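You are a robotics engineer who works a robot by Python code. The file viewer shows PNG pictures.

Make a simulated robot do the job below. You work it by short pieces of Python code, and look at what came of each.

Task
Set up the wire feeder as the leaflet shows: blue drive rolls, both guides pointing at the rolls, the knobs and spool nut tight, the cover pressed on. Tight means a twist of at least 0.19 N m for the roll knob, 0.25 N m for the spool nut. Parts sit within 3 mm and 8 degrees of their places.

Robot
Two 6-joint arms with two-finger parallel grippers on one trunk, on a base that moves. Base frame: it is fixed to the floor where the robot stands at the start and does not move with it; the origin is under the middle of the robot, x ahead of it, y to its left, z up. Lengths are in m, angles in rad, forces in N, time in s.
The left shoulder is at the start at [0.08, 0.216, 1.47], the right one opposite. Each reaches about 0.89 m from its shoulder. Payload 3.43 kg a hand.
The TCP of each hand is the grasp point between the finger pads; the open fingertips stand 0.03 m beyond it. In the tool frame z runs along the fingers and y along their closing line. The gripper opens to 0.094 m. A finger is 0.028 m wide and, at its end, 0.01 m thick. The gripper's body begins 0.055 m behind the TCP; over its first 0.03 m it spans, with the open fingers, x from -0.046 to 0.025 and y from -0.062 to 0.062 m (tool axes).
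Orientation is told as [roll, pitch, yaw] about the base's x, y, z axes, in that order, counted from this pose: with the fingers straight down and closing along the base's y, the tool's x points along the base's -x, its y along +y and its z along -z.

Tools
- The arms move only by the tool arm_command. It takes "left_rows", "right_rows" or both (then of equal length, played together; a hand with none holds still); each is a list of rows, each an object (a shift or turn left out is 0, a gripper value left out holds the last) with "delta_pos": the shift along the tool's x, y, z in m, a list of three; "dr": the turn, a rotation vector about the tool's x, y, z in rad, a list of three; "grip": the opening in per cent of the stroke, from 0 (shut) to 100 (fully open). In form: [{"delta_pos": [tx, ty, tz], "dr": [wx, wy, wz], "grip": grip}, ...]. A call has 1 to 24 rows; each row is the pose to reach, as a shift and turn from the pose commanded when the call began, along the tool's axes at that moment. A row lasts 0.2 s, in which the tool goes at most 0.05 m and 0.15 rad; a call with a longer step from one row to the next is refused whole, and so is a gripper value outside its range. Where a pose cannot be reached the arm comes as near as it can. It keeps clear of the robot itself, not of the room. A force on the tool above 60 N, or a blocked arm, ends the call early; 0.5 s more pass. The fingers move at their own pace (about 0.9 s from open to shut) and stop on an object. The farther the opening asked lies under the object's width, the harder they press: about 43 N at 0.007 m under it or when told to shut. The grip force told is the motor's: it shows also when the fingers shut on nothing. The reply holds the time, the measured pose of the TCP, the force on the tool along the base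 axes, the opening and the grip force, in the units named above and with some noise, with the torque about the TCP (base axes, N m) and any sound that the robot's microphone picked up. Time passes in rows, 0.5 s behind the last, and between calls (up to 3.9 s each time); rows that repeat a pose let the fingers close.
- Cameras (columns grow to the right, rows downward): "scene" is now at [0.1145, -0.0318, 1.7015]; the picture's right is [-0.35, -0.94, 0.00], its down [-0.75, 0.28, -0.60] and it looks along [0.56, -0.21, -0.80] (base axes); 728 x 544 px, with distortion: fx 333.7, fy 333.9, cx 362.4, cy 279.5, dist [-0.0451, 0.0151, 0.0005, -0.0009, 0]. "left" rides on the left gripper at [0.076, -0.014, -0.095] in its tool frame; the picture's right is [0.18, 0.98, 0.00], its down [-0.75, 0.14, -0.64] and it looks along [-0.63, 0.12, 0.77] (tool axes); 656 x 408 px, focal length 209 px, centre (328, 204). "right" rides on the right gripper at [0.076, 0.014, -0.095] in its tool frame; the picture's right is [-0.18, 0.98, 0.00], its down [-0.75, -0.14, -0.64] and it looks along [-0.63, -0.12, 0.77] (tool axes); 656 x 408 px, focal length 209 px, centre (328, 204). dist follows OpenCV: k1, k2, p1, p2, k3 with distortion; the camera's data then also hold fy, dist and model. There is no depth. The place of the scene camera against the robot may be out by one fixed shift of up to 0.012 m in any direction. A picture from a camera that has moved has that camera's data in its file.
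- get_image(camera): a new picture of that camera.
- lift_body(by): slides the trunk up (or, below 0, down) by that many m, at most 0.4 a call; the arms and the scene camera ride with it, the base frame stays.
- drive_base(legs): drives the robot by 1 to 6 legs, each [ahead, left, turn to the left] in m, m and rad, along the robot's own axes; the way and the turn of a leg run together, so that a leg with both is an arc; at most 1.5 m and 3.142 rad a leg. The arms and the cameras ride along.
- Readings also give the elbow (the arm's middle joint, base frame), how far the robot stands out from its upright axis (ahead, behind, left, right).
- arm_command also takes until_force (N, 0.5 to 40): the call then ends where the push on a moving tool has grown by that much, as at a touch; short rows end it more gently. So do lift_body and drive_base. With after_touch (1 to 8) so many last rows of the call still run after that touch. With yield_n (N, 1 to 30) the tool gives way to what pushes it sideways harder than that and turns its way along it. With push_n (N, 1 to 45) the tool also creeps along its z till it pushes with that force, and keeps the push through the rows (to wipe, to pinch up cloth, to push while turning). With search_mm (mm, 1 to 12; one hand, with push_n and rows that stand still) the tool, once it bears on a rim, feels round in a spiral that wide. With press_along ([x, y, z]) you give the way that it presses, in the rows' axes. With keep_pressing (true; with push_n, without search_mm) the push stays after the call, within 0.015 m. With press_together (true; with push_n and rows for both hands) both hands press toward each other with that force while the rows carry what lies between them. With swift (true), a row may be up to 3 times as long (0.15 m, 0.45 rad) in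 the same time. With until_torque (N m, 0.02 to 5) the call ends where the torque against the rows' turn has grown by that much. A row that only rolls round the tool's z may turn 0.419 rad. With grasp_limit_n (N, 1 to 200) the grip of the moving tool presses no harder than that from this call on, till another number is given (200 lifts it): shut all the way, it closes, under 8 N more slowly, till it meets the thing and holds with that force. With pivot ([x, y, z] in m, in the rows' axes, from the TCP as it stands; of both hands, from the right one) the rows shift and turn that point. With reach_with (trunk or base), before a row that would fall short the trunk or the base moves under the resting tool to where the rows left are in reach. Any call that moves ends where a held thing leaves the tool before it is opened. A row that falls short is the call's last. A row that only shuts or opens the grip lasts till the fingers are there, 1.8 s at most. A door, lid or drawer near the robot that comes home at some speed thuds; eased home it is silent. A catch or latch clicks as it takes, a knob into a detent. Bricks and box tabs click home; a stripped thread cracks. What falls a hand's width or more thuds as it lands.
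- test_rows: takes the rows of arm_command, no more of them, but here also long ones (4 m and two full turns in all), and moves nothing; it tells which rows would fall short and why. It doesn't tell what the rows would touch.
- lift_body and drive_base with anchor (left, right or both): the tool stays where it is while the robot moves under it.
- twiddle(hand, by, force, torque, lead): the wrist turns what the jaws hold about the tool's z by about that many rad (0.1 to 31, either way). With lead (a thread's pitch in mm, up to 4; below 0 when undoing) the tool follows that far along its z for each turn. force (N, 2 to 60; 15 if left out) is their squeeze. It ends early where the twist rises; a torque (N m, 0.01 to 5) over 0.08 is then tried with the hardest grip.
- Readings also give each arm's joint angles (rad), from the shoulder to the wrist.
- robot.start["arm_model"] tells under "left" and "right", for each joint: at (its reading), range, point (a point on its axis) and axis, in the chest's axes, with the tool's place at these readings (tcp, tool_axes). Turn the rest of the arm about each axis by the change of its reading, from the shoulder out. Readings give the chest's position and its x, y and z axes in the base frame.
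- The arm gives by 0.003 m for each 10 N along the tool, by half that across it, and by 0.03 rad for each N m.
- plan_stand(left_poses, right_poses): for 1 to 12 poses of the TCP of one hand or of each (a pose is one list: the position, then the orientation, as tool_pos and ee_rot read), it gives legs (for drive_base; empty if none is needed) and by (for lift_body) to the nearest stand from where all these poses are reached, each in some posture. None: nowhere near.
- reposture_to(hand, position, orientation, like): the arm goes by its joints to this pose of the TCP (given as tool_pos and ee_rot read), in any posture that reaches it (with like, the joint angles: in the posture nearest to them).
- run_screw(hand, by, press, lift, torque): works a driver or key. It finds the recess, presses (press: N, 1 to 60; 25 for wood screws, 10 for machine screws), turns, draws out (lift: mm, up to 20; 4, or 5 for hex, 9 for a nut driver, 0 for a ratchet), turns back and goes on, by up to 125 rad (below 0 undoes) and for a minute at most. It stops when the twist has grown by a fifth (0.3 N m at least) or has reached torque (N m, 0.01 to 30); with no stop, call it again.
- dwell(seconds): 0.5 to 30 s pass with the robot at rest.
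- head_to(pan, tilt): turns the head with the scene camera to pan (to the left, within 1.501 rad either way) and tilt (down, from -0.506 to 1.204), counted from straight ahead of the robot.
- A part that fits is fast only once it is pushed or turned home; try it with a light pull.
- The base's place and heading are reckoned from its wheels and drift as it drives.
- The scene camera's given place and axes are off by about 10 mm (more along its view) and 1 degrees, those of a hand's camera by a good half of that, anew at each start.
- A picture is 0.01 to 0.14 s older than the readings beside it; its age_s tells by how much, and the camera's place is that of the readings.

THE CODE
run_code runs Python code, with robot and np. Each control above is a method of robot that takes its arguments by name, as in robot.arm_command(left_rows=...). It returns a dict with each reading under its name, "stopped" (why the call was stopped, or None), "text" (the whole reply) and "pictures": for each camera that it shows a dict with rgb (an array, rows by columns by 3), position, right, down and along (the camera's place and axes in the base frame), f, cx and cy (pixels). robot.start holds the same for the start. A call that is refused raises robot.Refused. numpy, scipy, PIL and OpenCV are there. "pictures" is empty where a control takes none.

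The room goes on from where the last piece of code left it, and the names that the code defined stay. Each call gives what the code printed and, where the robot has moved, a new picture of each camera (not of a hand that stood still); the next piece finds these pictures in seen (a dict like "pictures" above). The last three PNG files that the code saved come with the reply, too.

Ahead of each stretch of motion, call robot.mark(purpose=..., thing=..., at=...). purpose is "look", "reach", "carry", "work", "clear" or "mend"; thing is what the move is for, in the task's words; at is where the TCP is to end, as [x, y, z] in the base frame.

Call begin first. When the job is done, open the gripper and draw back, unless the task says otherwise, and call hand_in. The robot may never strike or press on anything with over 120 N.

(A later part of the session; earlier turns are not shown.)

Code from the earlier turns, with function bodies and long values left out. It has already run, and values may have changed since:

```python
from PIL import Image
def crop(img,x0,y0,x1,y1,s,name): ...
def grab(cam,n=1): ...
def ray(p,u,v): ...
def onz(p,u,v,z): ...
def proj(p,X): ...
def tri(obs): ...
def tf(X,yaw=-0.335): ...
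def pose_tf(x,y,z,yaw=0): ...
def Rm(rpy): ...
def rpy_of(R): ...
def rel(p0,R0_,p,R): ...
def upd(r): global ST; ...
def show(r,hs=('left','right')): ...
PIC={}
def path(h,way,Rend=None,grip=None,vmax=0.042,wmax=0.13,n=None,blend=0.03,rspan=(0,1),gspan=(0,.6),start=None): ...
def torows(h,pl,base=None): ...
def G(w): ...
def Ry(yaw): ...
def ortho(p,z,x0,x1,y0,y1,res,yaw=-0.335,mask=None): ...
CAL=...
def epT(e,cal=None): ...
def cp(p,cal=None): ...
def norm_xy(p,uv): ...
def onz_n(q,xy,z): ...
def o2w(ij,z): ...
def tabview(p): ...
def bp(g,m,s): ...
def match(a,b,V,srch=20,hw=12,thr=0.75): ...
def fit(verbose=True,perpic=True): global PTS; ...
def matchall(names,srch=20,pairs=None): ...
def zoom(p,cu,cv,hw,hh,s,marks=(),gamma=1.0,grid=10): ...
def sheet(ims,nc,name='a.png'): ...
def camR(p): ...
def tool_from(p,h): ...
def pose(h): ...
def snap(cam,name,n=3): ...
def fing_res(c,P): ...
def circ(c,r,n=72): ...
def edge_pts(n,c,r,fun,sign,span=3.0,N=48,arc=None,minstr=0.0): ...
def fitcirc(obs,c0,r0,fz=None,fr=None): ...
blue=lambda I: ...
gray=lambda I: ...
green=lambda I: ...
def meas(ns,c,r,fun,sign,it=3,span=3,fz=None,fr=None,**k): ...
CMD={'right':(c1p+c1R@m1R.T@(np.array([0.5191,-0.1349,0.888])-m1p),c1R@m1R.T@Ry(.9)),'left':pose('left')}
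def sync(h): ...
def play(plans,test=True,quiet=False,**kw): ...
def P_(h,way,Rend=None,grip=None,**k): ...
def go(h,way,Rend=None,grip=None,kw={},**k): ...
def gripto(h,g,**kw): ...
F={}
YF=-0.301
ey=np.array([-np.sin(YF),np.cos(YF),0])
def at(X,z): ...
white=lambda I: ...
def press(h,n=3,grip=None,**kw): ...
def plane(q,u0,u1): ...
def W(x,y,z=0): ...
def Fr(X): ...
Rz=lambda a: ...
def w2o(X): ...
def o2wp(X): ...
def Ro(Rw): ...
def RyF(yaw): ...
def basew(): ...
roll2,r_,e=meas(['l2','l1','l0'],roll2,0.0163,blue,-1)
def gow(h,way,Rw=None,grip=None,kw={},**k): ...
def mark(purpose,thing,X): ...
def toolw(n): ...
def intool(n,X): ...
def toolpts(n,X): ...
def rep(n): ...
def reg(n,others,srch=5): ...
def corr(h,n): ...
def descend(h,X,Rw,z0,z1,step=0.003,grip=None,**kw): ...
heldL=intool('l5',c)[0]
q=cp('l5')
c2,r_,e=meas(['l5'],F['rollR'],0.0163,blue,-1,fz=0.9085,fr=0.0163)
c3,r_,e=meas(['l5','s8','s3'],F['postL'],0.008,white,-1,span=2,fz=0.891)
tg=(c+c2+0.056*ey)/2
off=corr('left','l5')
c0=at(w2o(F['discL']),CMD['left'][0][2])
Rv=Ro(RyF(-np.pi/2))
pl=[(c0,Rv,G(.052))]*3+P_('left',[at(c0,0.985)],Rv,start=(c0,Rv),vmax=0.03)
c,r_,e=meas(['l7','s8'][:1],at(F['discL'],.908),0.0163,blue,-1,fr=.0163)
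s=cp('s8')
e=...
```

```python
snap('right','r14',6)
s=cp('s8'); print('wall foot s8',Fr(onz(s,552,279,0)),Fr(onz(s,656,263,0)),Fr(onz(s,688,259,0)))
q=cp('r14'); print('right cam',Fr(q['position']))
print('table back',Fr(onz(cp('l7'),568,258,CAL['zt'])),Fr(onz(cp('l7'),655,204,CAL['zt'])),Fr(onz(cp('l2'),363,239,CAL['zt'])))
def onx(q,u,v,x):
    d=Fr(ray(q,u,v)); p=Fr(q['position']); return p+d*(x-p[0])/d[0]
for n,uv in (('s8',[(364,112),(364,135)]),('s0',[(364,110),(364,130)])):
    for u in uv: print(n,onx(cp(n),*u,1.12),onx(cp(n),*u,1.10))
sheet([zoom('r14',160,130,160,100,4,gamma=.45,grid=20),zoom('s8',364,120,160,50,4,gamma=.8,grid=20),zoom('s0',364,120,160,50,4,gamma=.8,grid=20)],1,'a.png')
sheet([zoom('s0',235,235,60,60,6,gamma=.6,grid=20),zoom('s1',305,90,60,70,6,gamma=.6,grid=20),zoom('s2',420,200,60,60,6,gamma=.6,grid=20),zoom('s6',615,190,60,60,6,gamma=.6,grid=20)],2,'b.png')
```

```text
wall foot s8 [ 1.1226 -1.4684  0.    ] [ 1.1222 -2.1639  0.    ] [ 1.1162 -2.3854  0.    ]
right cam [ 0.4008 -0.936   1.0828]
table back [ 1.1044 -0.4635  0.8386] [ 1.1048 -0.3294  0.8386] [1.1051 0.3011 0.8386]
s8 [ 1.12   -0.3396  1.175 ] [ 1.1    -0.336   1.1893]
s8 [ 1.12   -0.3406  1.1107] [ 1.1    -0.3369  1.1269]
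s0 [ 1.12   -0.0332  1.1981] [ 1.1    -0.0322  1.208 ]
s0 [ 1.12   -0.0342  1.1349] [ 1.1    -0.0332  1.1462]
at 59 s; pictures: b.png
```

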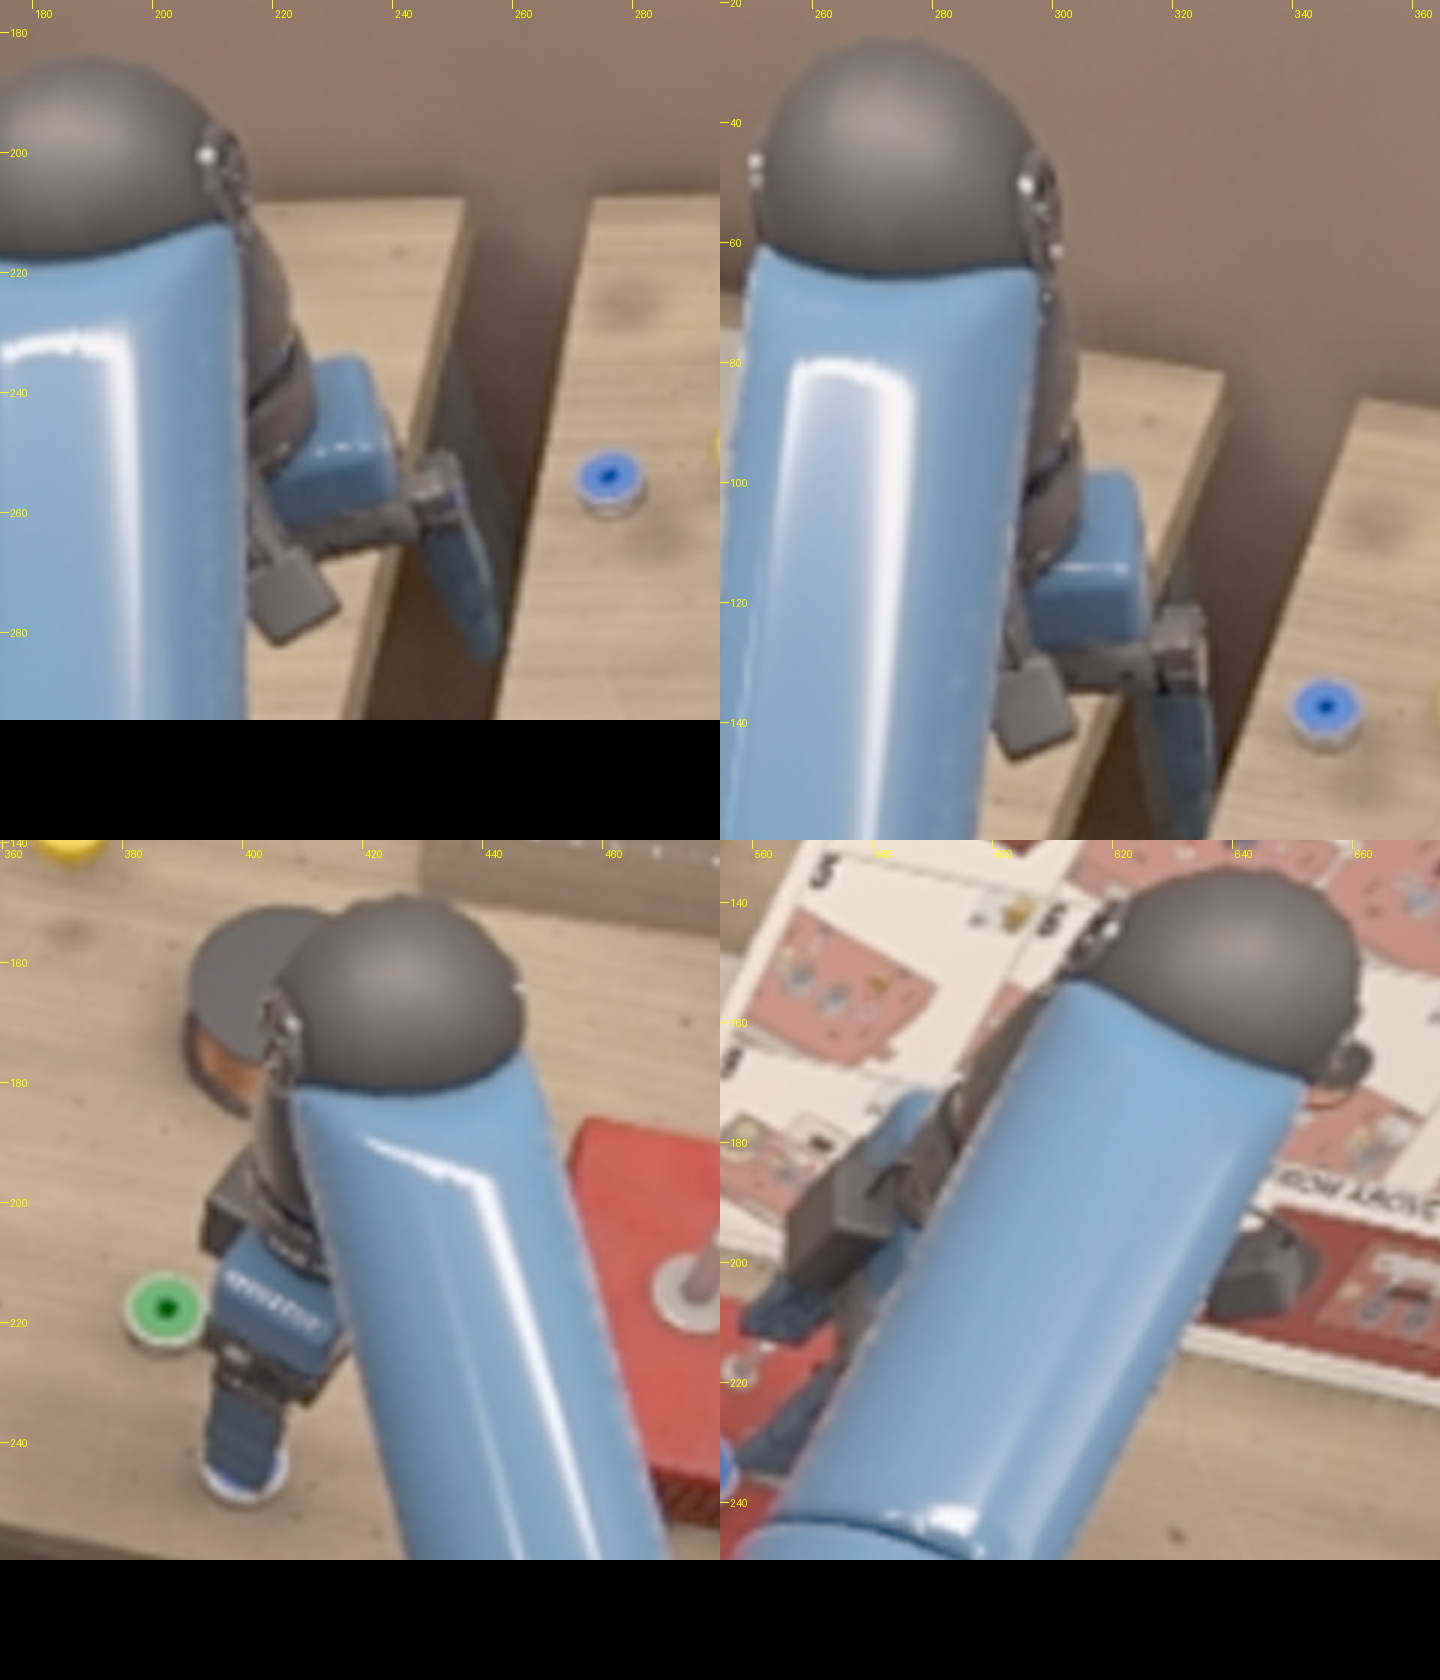

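View /workdir/runs/start0/a.png

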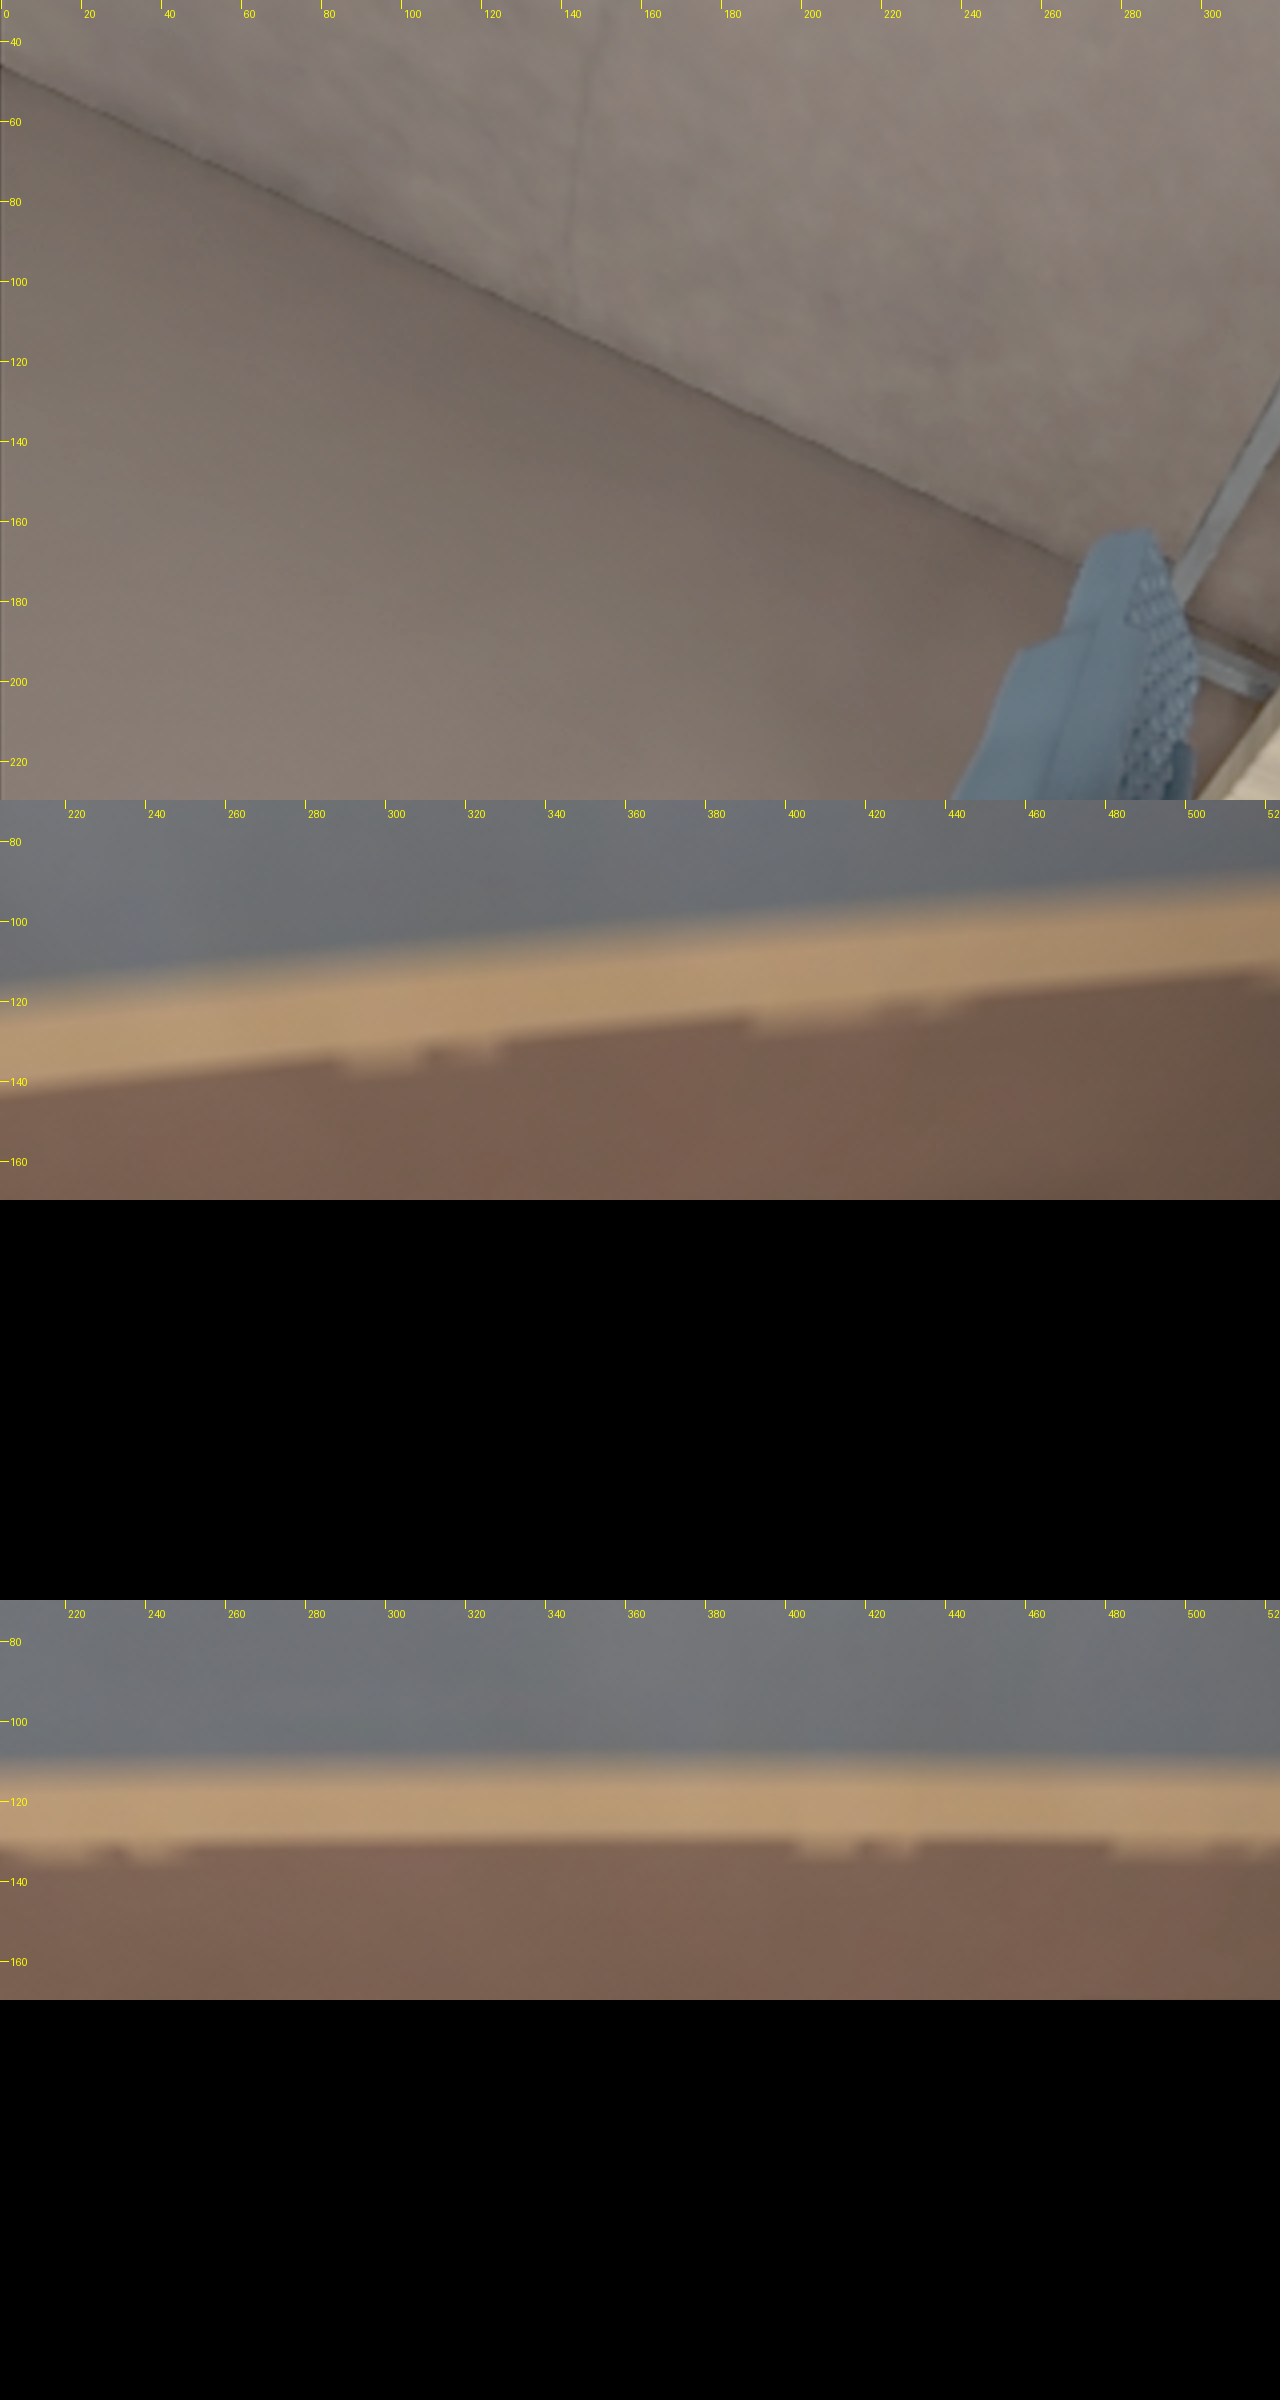

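```python
q=cp('r14'); print('wall',Fr(onz(q,0,46,0)),Fr(onz(q,144,112,0)),Fr(onz(q,268,171,0)))
def box(x0,x1,y0,y1,z0,z1):
    a=[[x0,y0],[x1,y0],[x1,y1],[x0,y1],[x0,y0]]
    L=[[p+[z0] for p in a],[p+[z1] for p in a]]+[[p+[z0],p+[z1]] for p in a[:4]]
    return [np.array(l,float) for l in L]
def overlay(sn,hn,shapes,hw=55,s=7):
    q=cp(sn); mk=[proj(q,toolpts(hn,l)) for l in shapes]; c=proj(q,toolpts(hn,[0,0,-.1]))[0]
    t=toolpts(hn,[0,0,-.205])[0]; a=np.linspace(0,2*np.pi,40); d=(t-q['position']); d/=np.linalg.norm(d); e1=np.cross(d,[0,0,1]); e1/=np.linalg.norm(e1); e2=np.cross(d,e1)
    mk.append(proj(q,t+0.042*(np.cos(a)[:,None]*e1+np.sin(a)[:,None]*e2)))
    return zoom(sn,*c,hw,hw,s,mk,gamma=.6,grid=0)
def shp(sg): return box(-.046,-.022,-.025,.025,-.10,-.06)+box(.065,.10,sg*.014-.015,sg*.014+.015,-.12,-.085)
sheet([overlay('s6','r13',shp(1)),overlay('s2','r1',shp(1)),overlay('s0','l0',shp(-1)),overlay('s0','r0',shp(1))],2)
```

```text
wall [ 1.1222 -2.0627  0.    ] [ 1.1189 -1.5498  0.    ] [ 1.1287 -0.9097  0.    ]
at 59 s; pictures: a.png
```

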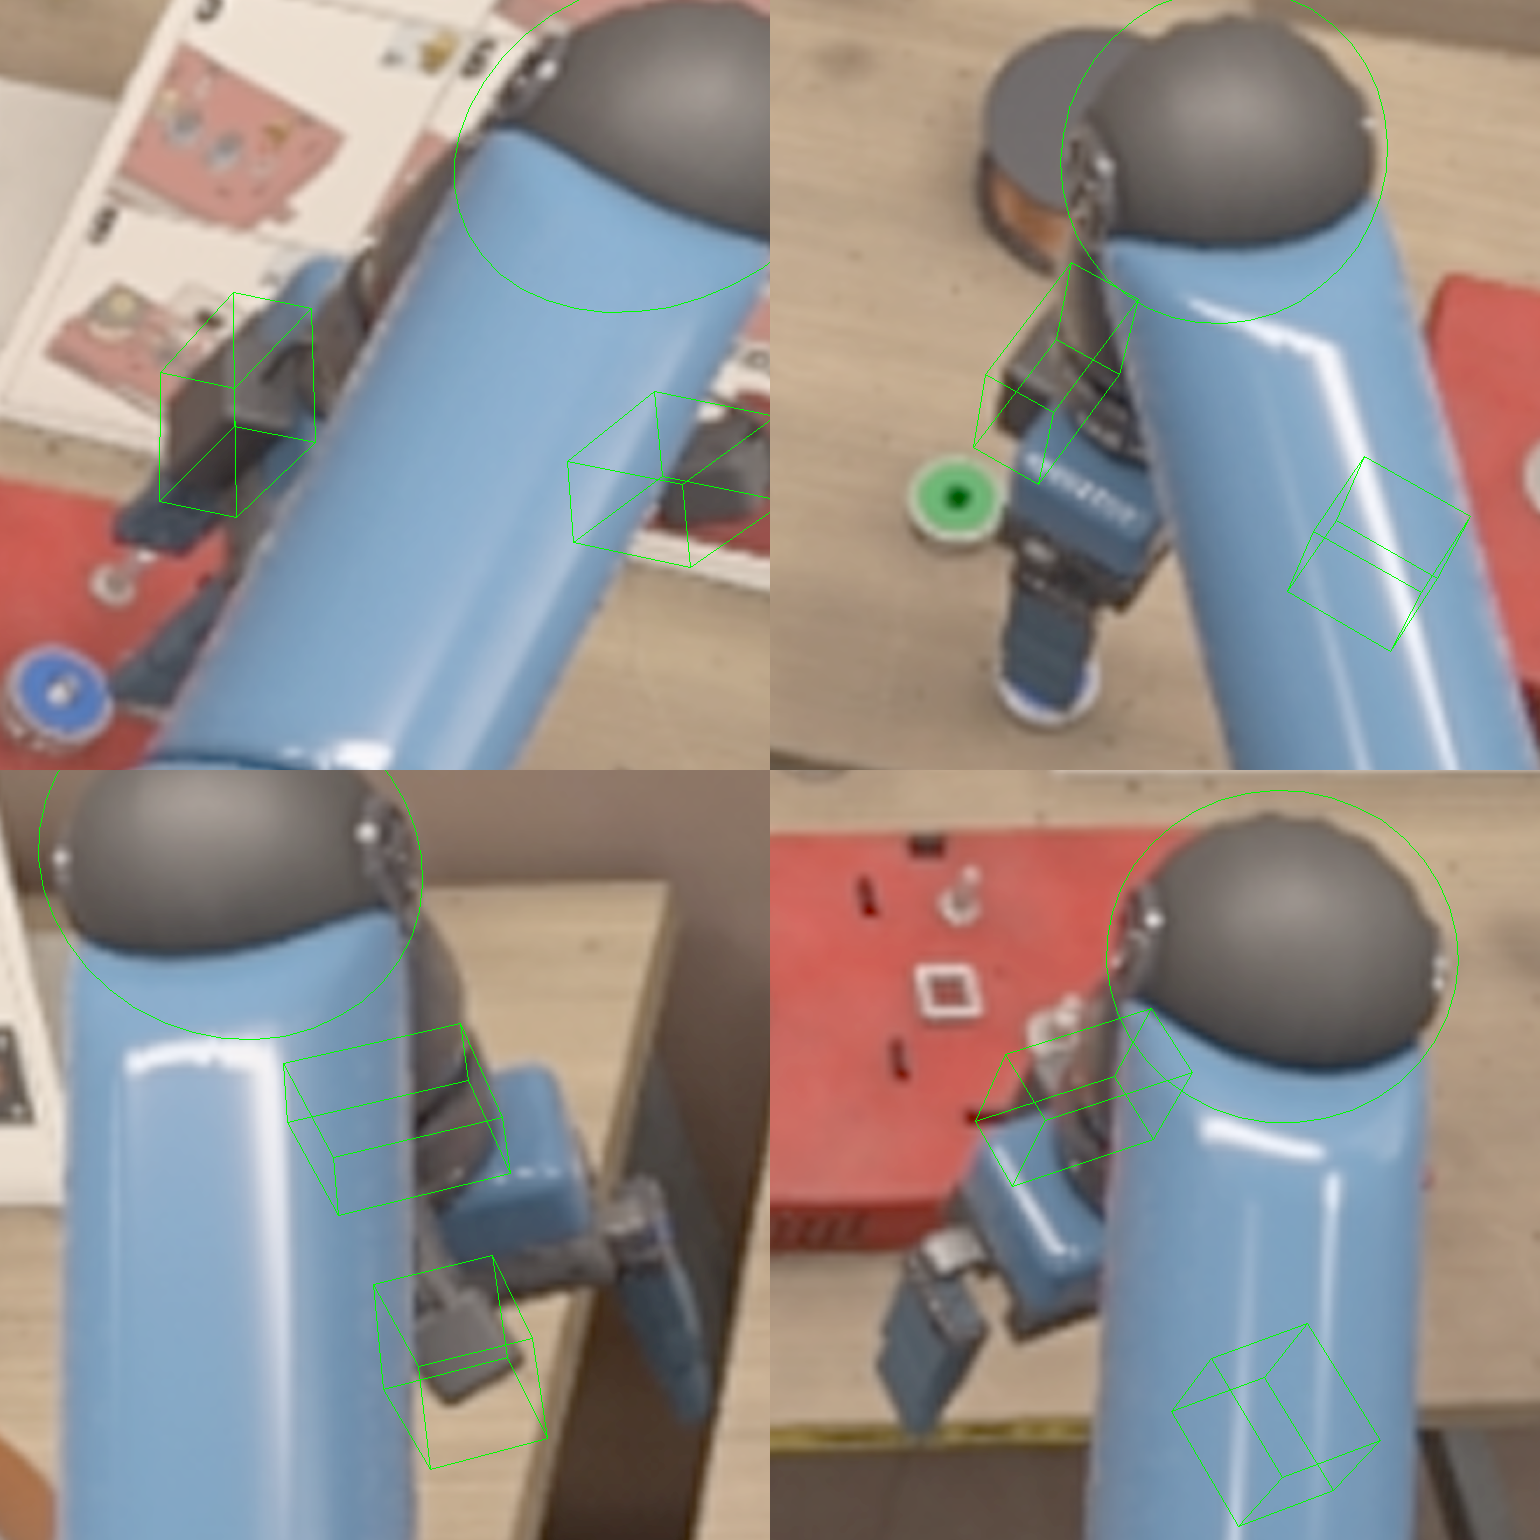

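```python
mark('reach','roll knob',at(F['knobB'],0.869))
gow('left',[W(0.72,-0.25,0.995),W(0.90,-0.235,1.02),W(1.0,-0.25,1.06),W(1.04,-0.275,1.06)],RyF(-0.25),G(0.05),blend=0.06,vmax=0.042,rspan=(0,.8))
snap('left','l8',5); snap('scene','s10')
Image.fromarray(PIC['l8']['rgb']).resize((1312,816),Image.LANCZOS).save('a.png')
```

```text
(resynced left)
t 62.8 stopped: None
  left pos [0.931, -0.5362, 1.0543] rot [-0.002, 0.002, -0.509] F [0.0, -0.4, 0.9] T [0.0, 0.02, 0.0] w 0.0498 grip 0.0 q [0.154, 0.78, 0.0, 0.976, 0.003, -1.756, 0.129]
  base [0.2421, -0.2748, -0.79] chest [0.2408, -0.2732, 1.4698]
  > left joints allow a turn about the tool's z of: [3.142, -2.793]
at 63 s; pictures: scene, left, a.png
```

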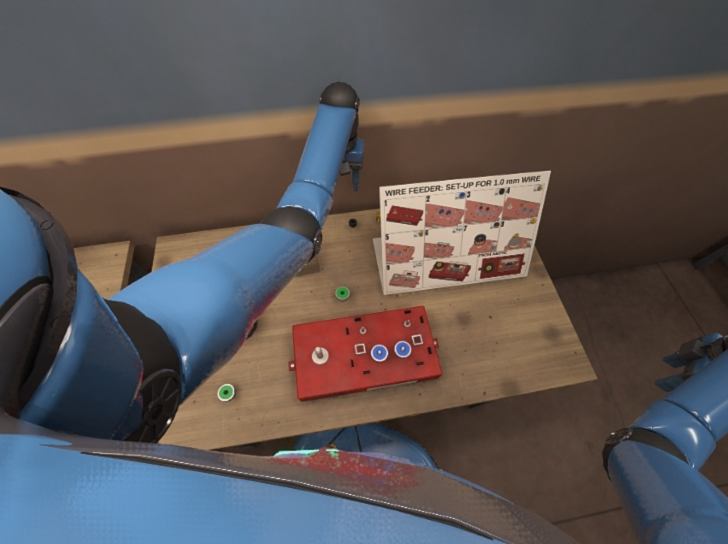

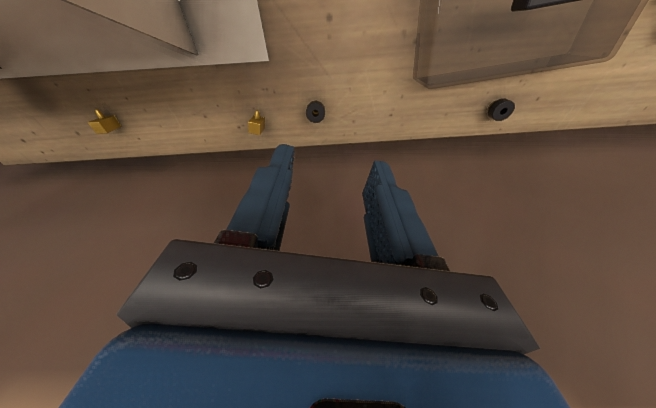

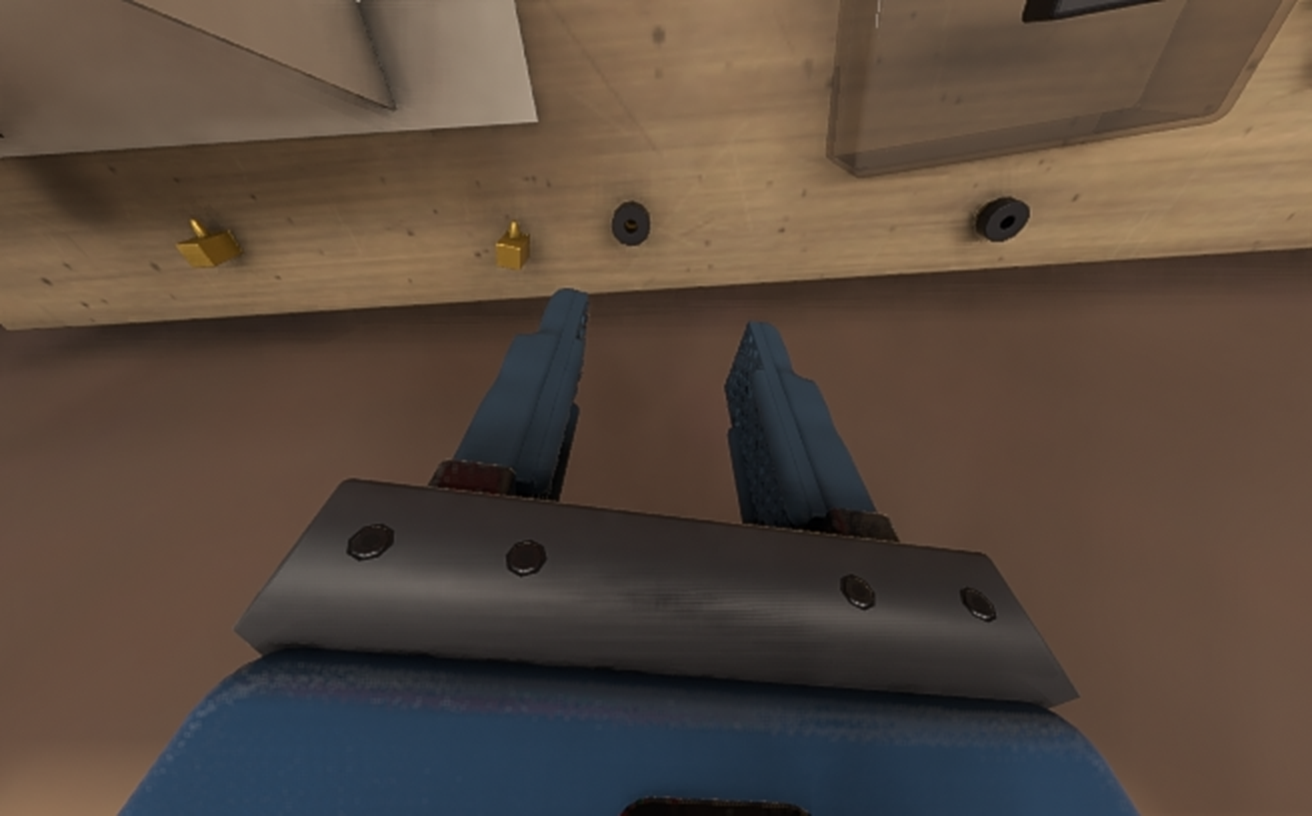

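```python
OX=(0.46,1.13,-0.86,0.38)
reg('l8',['l2','s8','s0','l7','l1']); rep('l8')
q=cp('l8'); zt=CAL['zt']
for k,uv,z in (('guideB foot',(113,123),zt),('guideB top',(98,126),zt+.03),('guideA top',(256,128),zt+.03),('knobB top',(315.5,112),zt+.02),('knobA top',(503.5,110),zt+.02),('strut foot',(197,54),zt),('base corner',(268,61),zt),('base back',(0,78),zt),('table corner',(3,164),zt),('cover br',(428,87),zt),('cover bl',(607,61),zt+.055)):
    print(k,Fr(onz(q,*uv,z)))
sheet([zoom('l8',103,120,25,20,14,gamma=.7,grid=5),zoom('l8',257,121,25,20,14,gamma=.7,grid=5),zoom('l8',315,112,25,20,14,gamma=.5,grid=5),zoom('l8',502,110,25,20,14,gamma=.5,grid=5)],2,'a.png')
zoom('l8',140,85,140,85,5,gamma=.6,grid=20).save('b.png')
```

```text
l8 matches [0, 7, 4, 9, 0] corr [ 0.0001 -0.0003  0.0002  0.0007  0.     -0.    ] zt 0.8386
l8 tool F [ 1.0407 -0.2763  1.0549] rpy F [ 0.      0.0044 -0.2577]
guideB foot [ 1.0504 -0.5955  0.8386]
guideB top [ 1.0446 -0.5868  0.8686]
guideA top [ 1.062  -0.377   0.8686]
knobB top [ 1.0504 -0.2967  0.8586]
knobA top [ 1.0651 -0.0544  0.8586]
strut foot [ 0.98   -0.433   0.8386]
base corner [ 0.9931 -0.3496  0.8386]
base back [ 0.9857 -0.6997  0.8386]
table corner [ 1.1019 -0.8328  0.8386]
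cover br [ 1.0358 -0.1493  0.8386]
cover bl [ 1.0129 -0.0012  0.8936]
at 63 s; pictures: a.png, b.png
```

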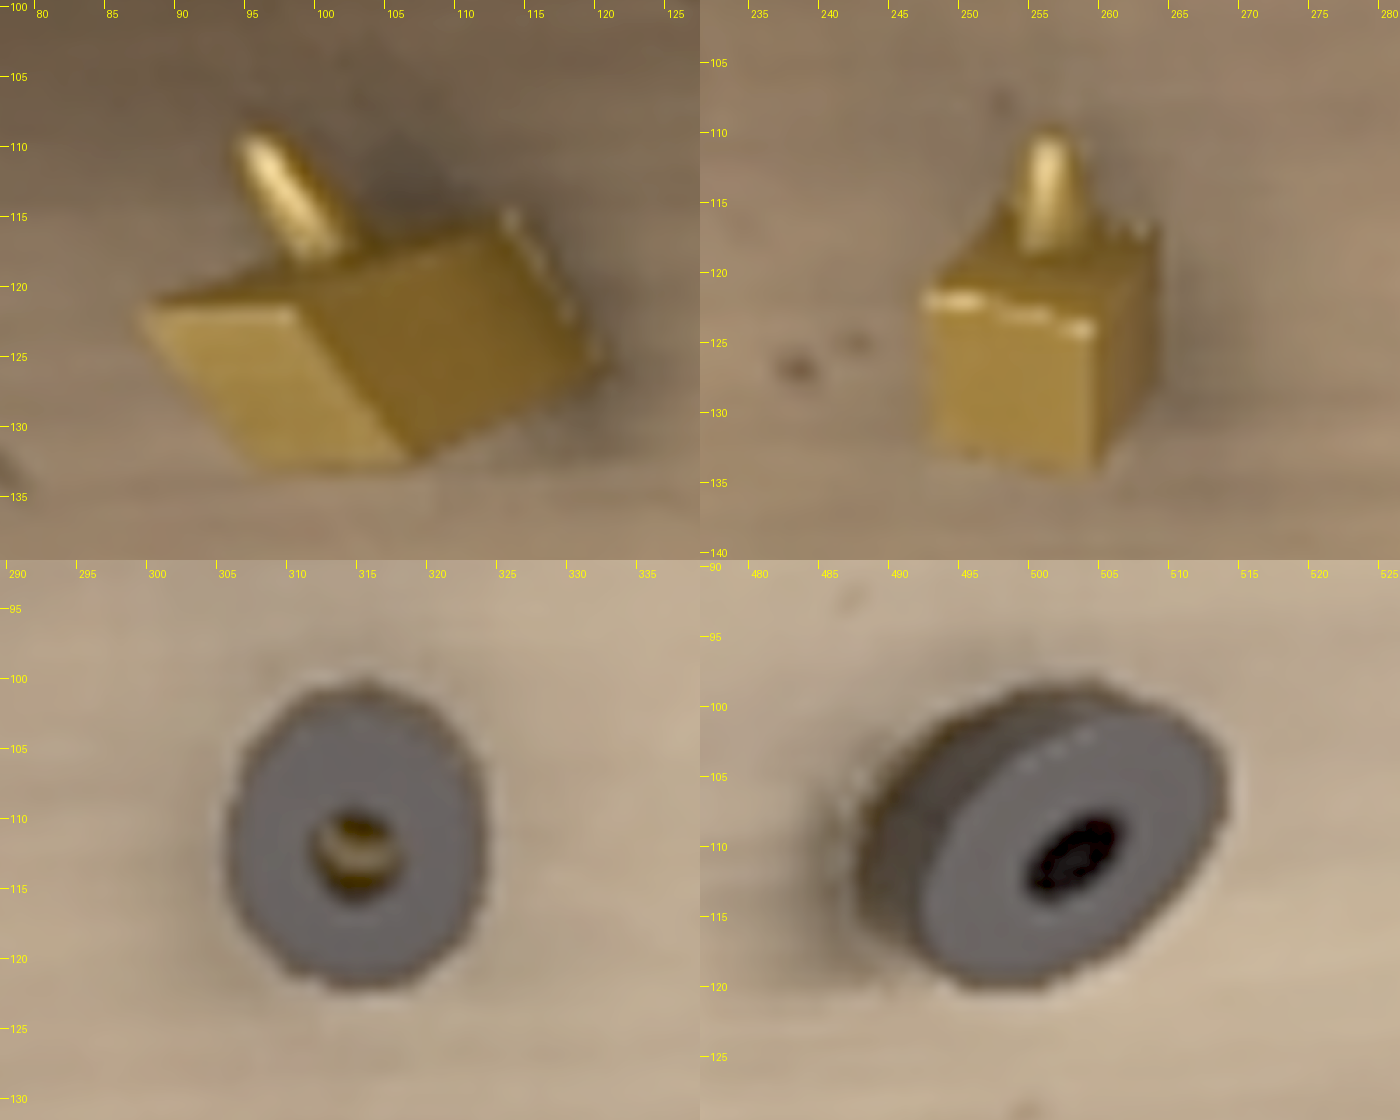

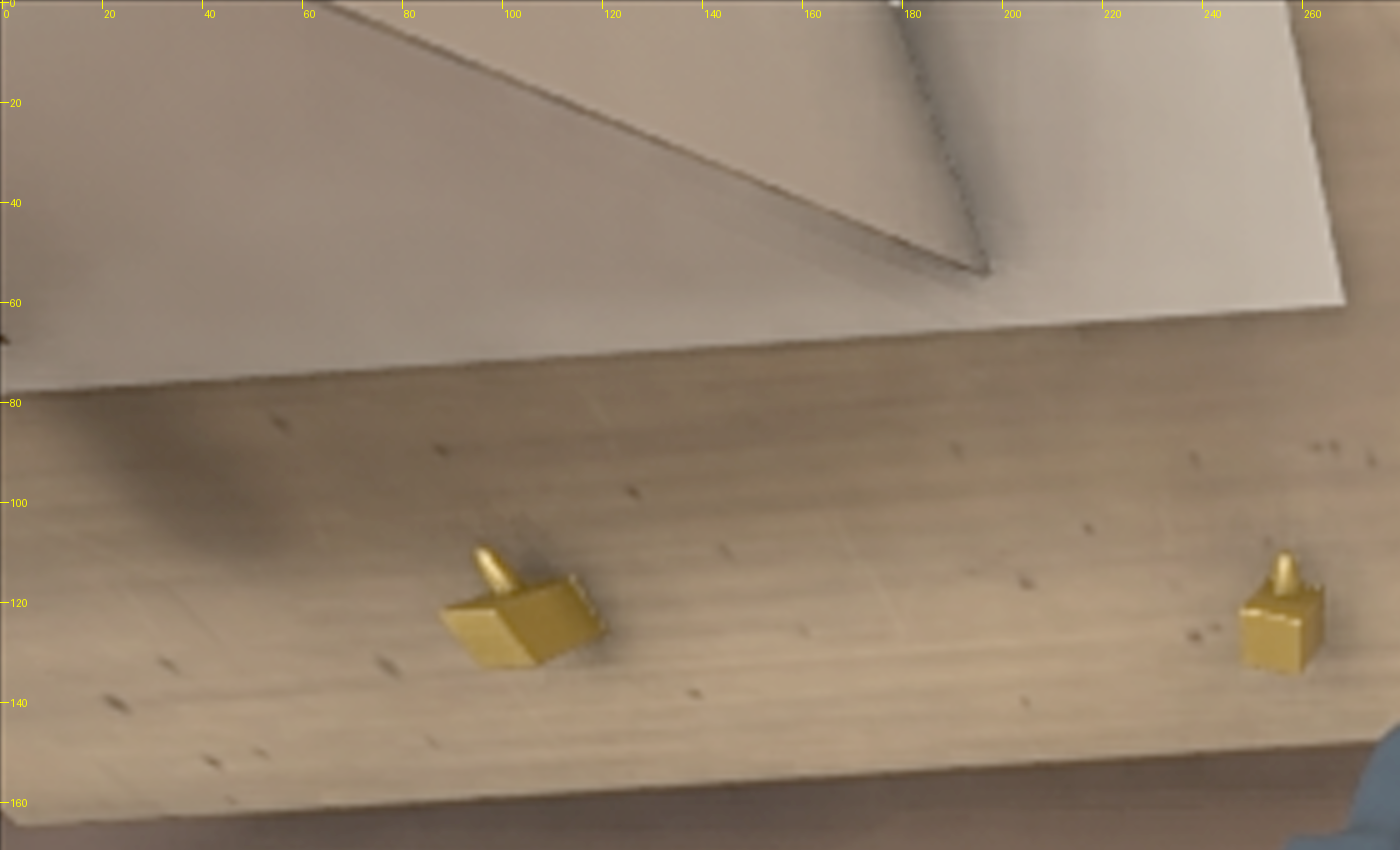

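```python
def lift(by,**kw):
    r=upd(robot.lift_body(by=by,**kw))
    for h in CMD: CMD[h]=(CMD[h][0]+[0,0,by],CMD[h][1])
    if r['stopped'] or 'anchor' in kw:
        for h in CMD: sync(h)
    show(r,('left',)); return r
sync('right')
F['knobB']=onz(cp('l8'),315,112,zt+.018); F['knobA']=onz(cp('l8'),503.3,110.5,zt+.018)
lift(-0.12)
gow('left',[at(F['knobB'],0.915),at(F['knobB'],0.895)],RyF(-0.25),G(0.046),vmax=0.02,blend=0.01)
snap('left','l9',5); reg('l9',['l8','l7','s8']); rep('l9')
zoom('l9',330,160,60,50,10,[proj(cp('l9'),circ(F['knobB'],.012))],gamma=.5,grid=5).save('a.png')
```

```text
t 64.7 stopped: None
  left pos [0.9311, -0.5354, 0.9341] rot [-0.002, 0.002, -0.509] F [-0.1, 0.0, -0.2] T [-0.01, 0.0, 0.01] w 0.0498 grip 0.0 q [0.154, 0.778, 0.0, 0.979, 0.003, -1.759, 0.129]
  base [0.2421, -0.2748, -0.79] chest [0.2393, -0.273, 1.3493]
t 66.0 stopped: None
  left pos [0.9362, -0.5589, 0.8942] rot [-0.01, -0.003, -0.499] F [0.1, 0.1, -0.4] T [-0.02, 0.03, -0.03] w 0.0458 grip 0.1 q [0.131, 0.864, 0.0, 0.689, 0.01, -1.548, 0.159]
  base [0.2421, -0.2748, -0.79] chest [0.2395, -0.273, 1.3493]
  > left joints allow a turn about the tool's z of: [3.142, -2.793]
l9 matches [11, 4, 3] corr [ 0.0003  0.0001  0.0007 -0.0005 -0.0008 -0.0007] zt 0.8386
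l9 tool F [ 1.0509 -0.2968  0.8946] rpy F [-0.0074 -0.0033 -0.2479]
at 66 s; pictures: scene, right, left, a.png
```

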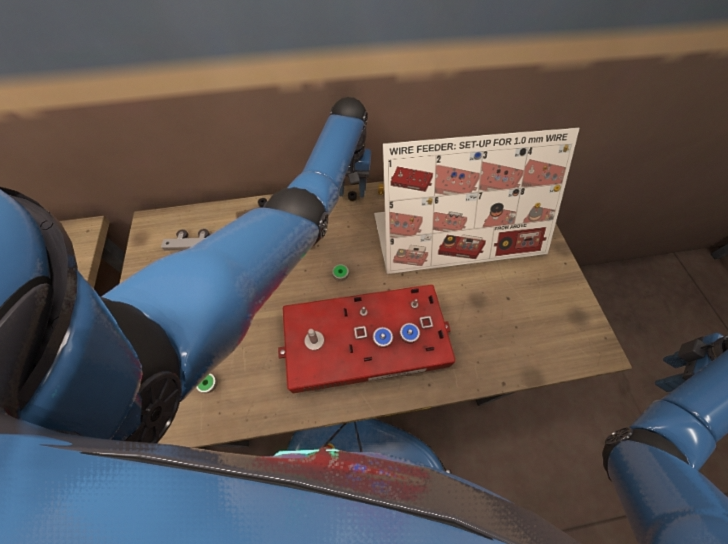

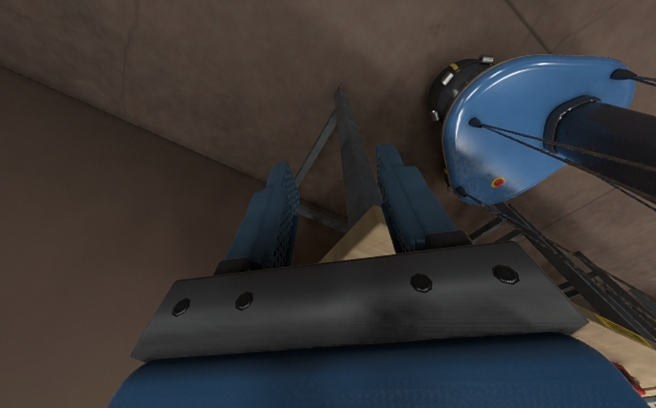

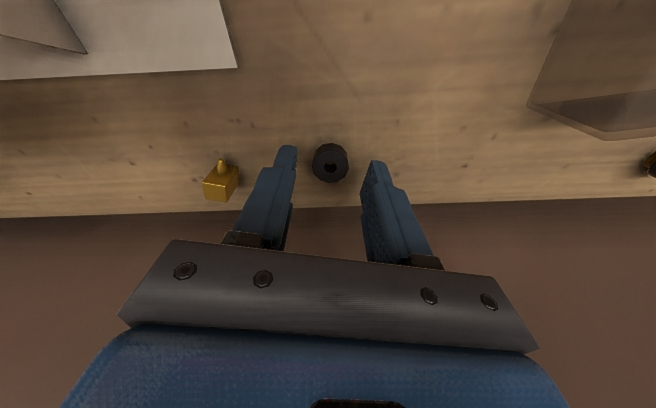

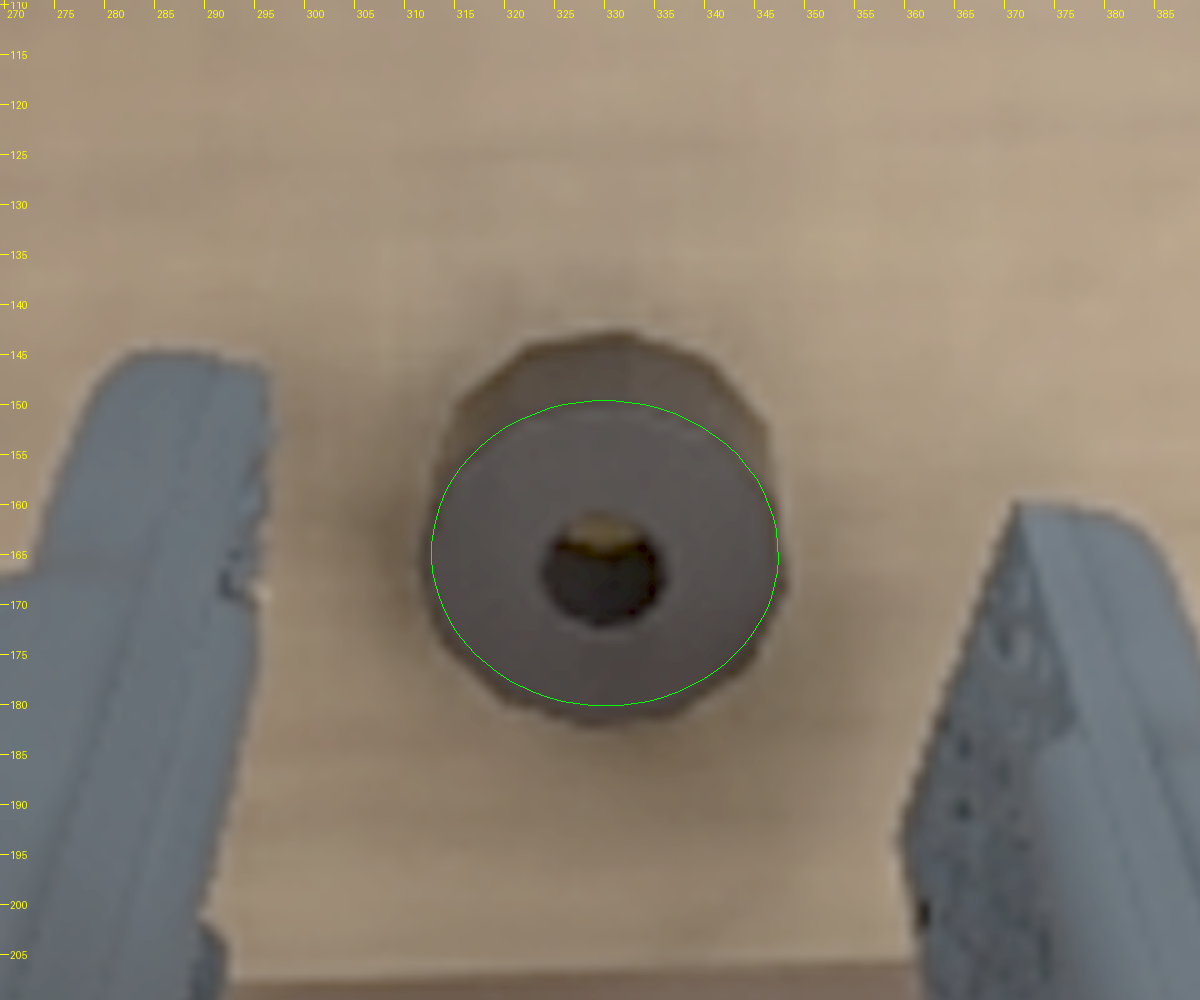

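```python
X,e=tri([(cp('l9'),329.9,166.4),(cp('l8'),315,112.5)]); print(Fr(X),e); KH=X[2]-CAL['zt']; F['knobB']=X
print(intool('l9',X))
off=corr('left','l9'); print(off)
r=descend('left',X+off,RyF(-0.25),0.895+off[2],0.8715+off[2],0.005,until_force=4)
gripto('left',0)
snap('left','l10',5); rep('l10')
zoom('l10',330,175,60,50,10,[proj(cp('l10'),circ(F['knobB'],.0125))],gamma=.5,grid=5).save('a.png')
```

```text
[ 1.0512 -0.2976  0.857 ] [array([ 0., -0.]), array([-0.,  0.])]
[[-0.0004 -0.0004  0.0376]]
[ 0.0001 -0.0006  0.0004]
t 67.6 stopped: None
  left pos [0.9354, -0.5613, 0.87] rot [-0.01, -0.003, -0.499] F [0.8, -0.2, -0.1] T [0.02, -0.04, -0.04] w 0.0458 grip 0.1 q [0.127, 0.895, 0.0, 0.552, 0.009, -1.442, 0.162]
  base [0.2421, -0.2748, -0.79] chest [0.2394, -0.2733, 1.3493]
  > left joints allow a turn about the tool's z of: [3.142, -2.793]
t 68.7 stopped: None
  left pos [0.9351, -0.5595, 0.8719] rot [-0.01, -0.001, -0.499] F [0.4, 0.2, -0.1] T [-0.01, -0.04, 0.0] w 0.0244 grip 42.5 q [0.127, 0.901, 0.0, 0.546, 0.009, -1.442, 0.162]
  base [0.2421, -0.2748, -0.79] chest [0.2396, -0.2733, 1.3493]
  > left joints allow a turn about the tool's z of: [3.142, -2.793]
l10 tool F [ 1.0525 -0.2987  0.8723] rpy F [-0.0059 -0.0001 -0.248 ]
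at 69 s; pictures: scene, left, a.png
```

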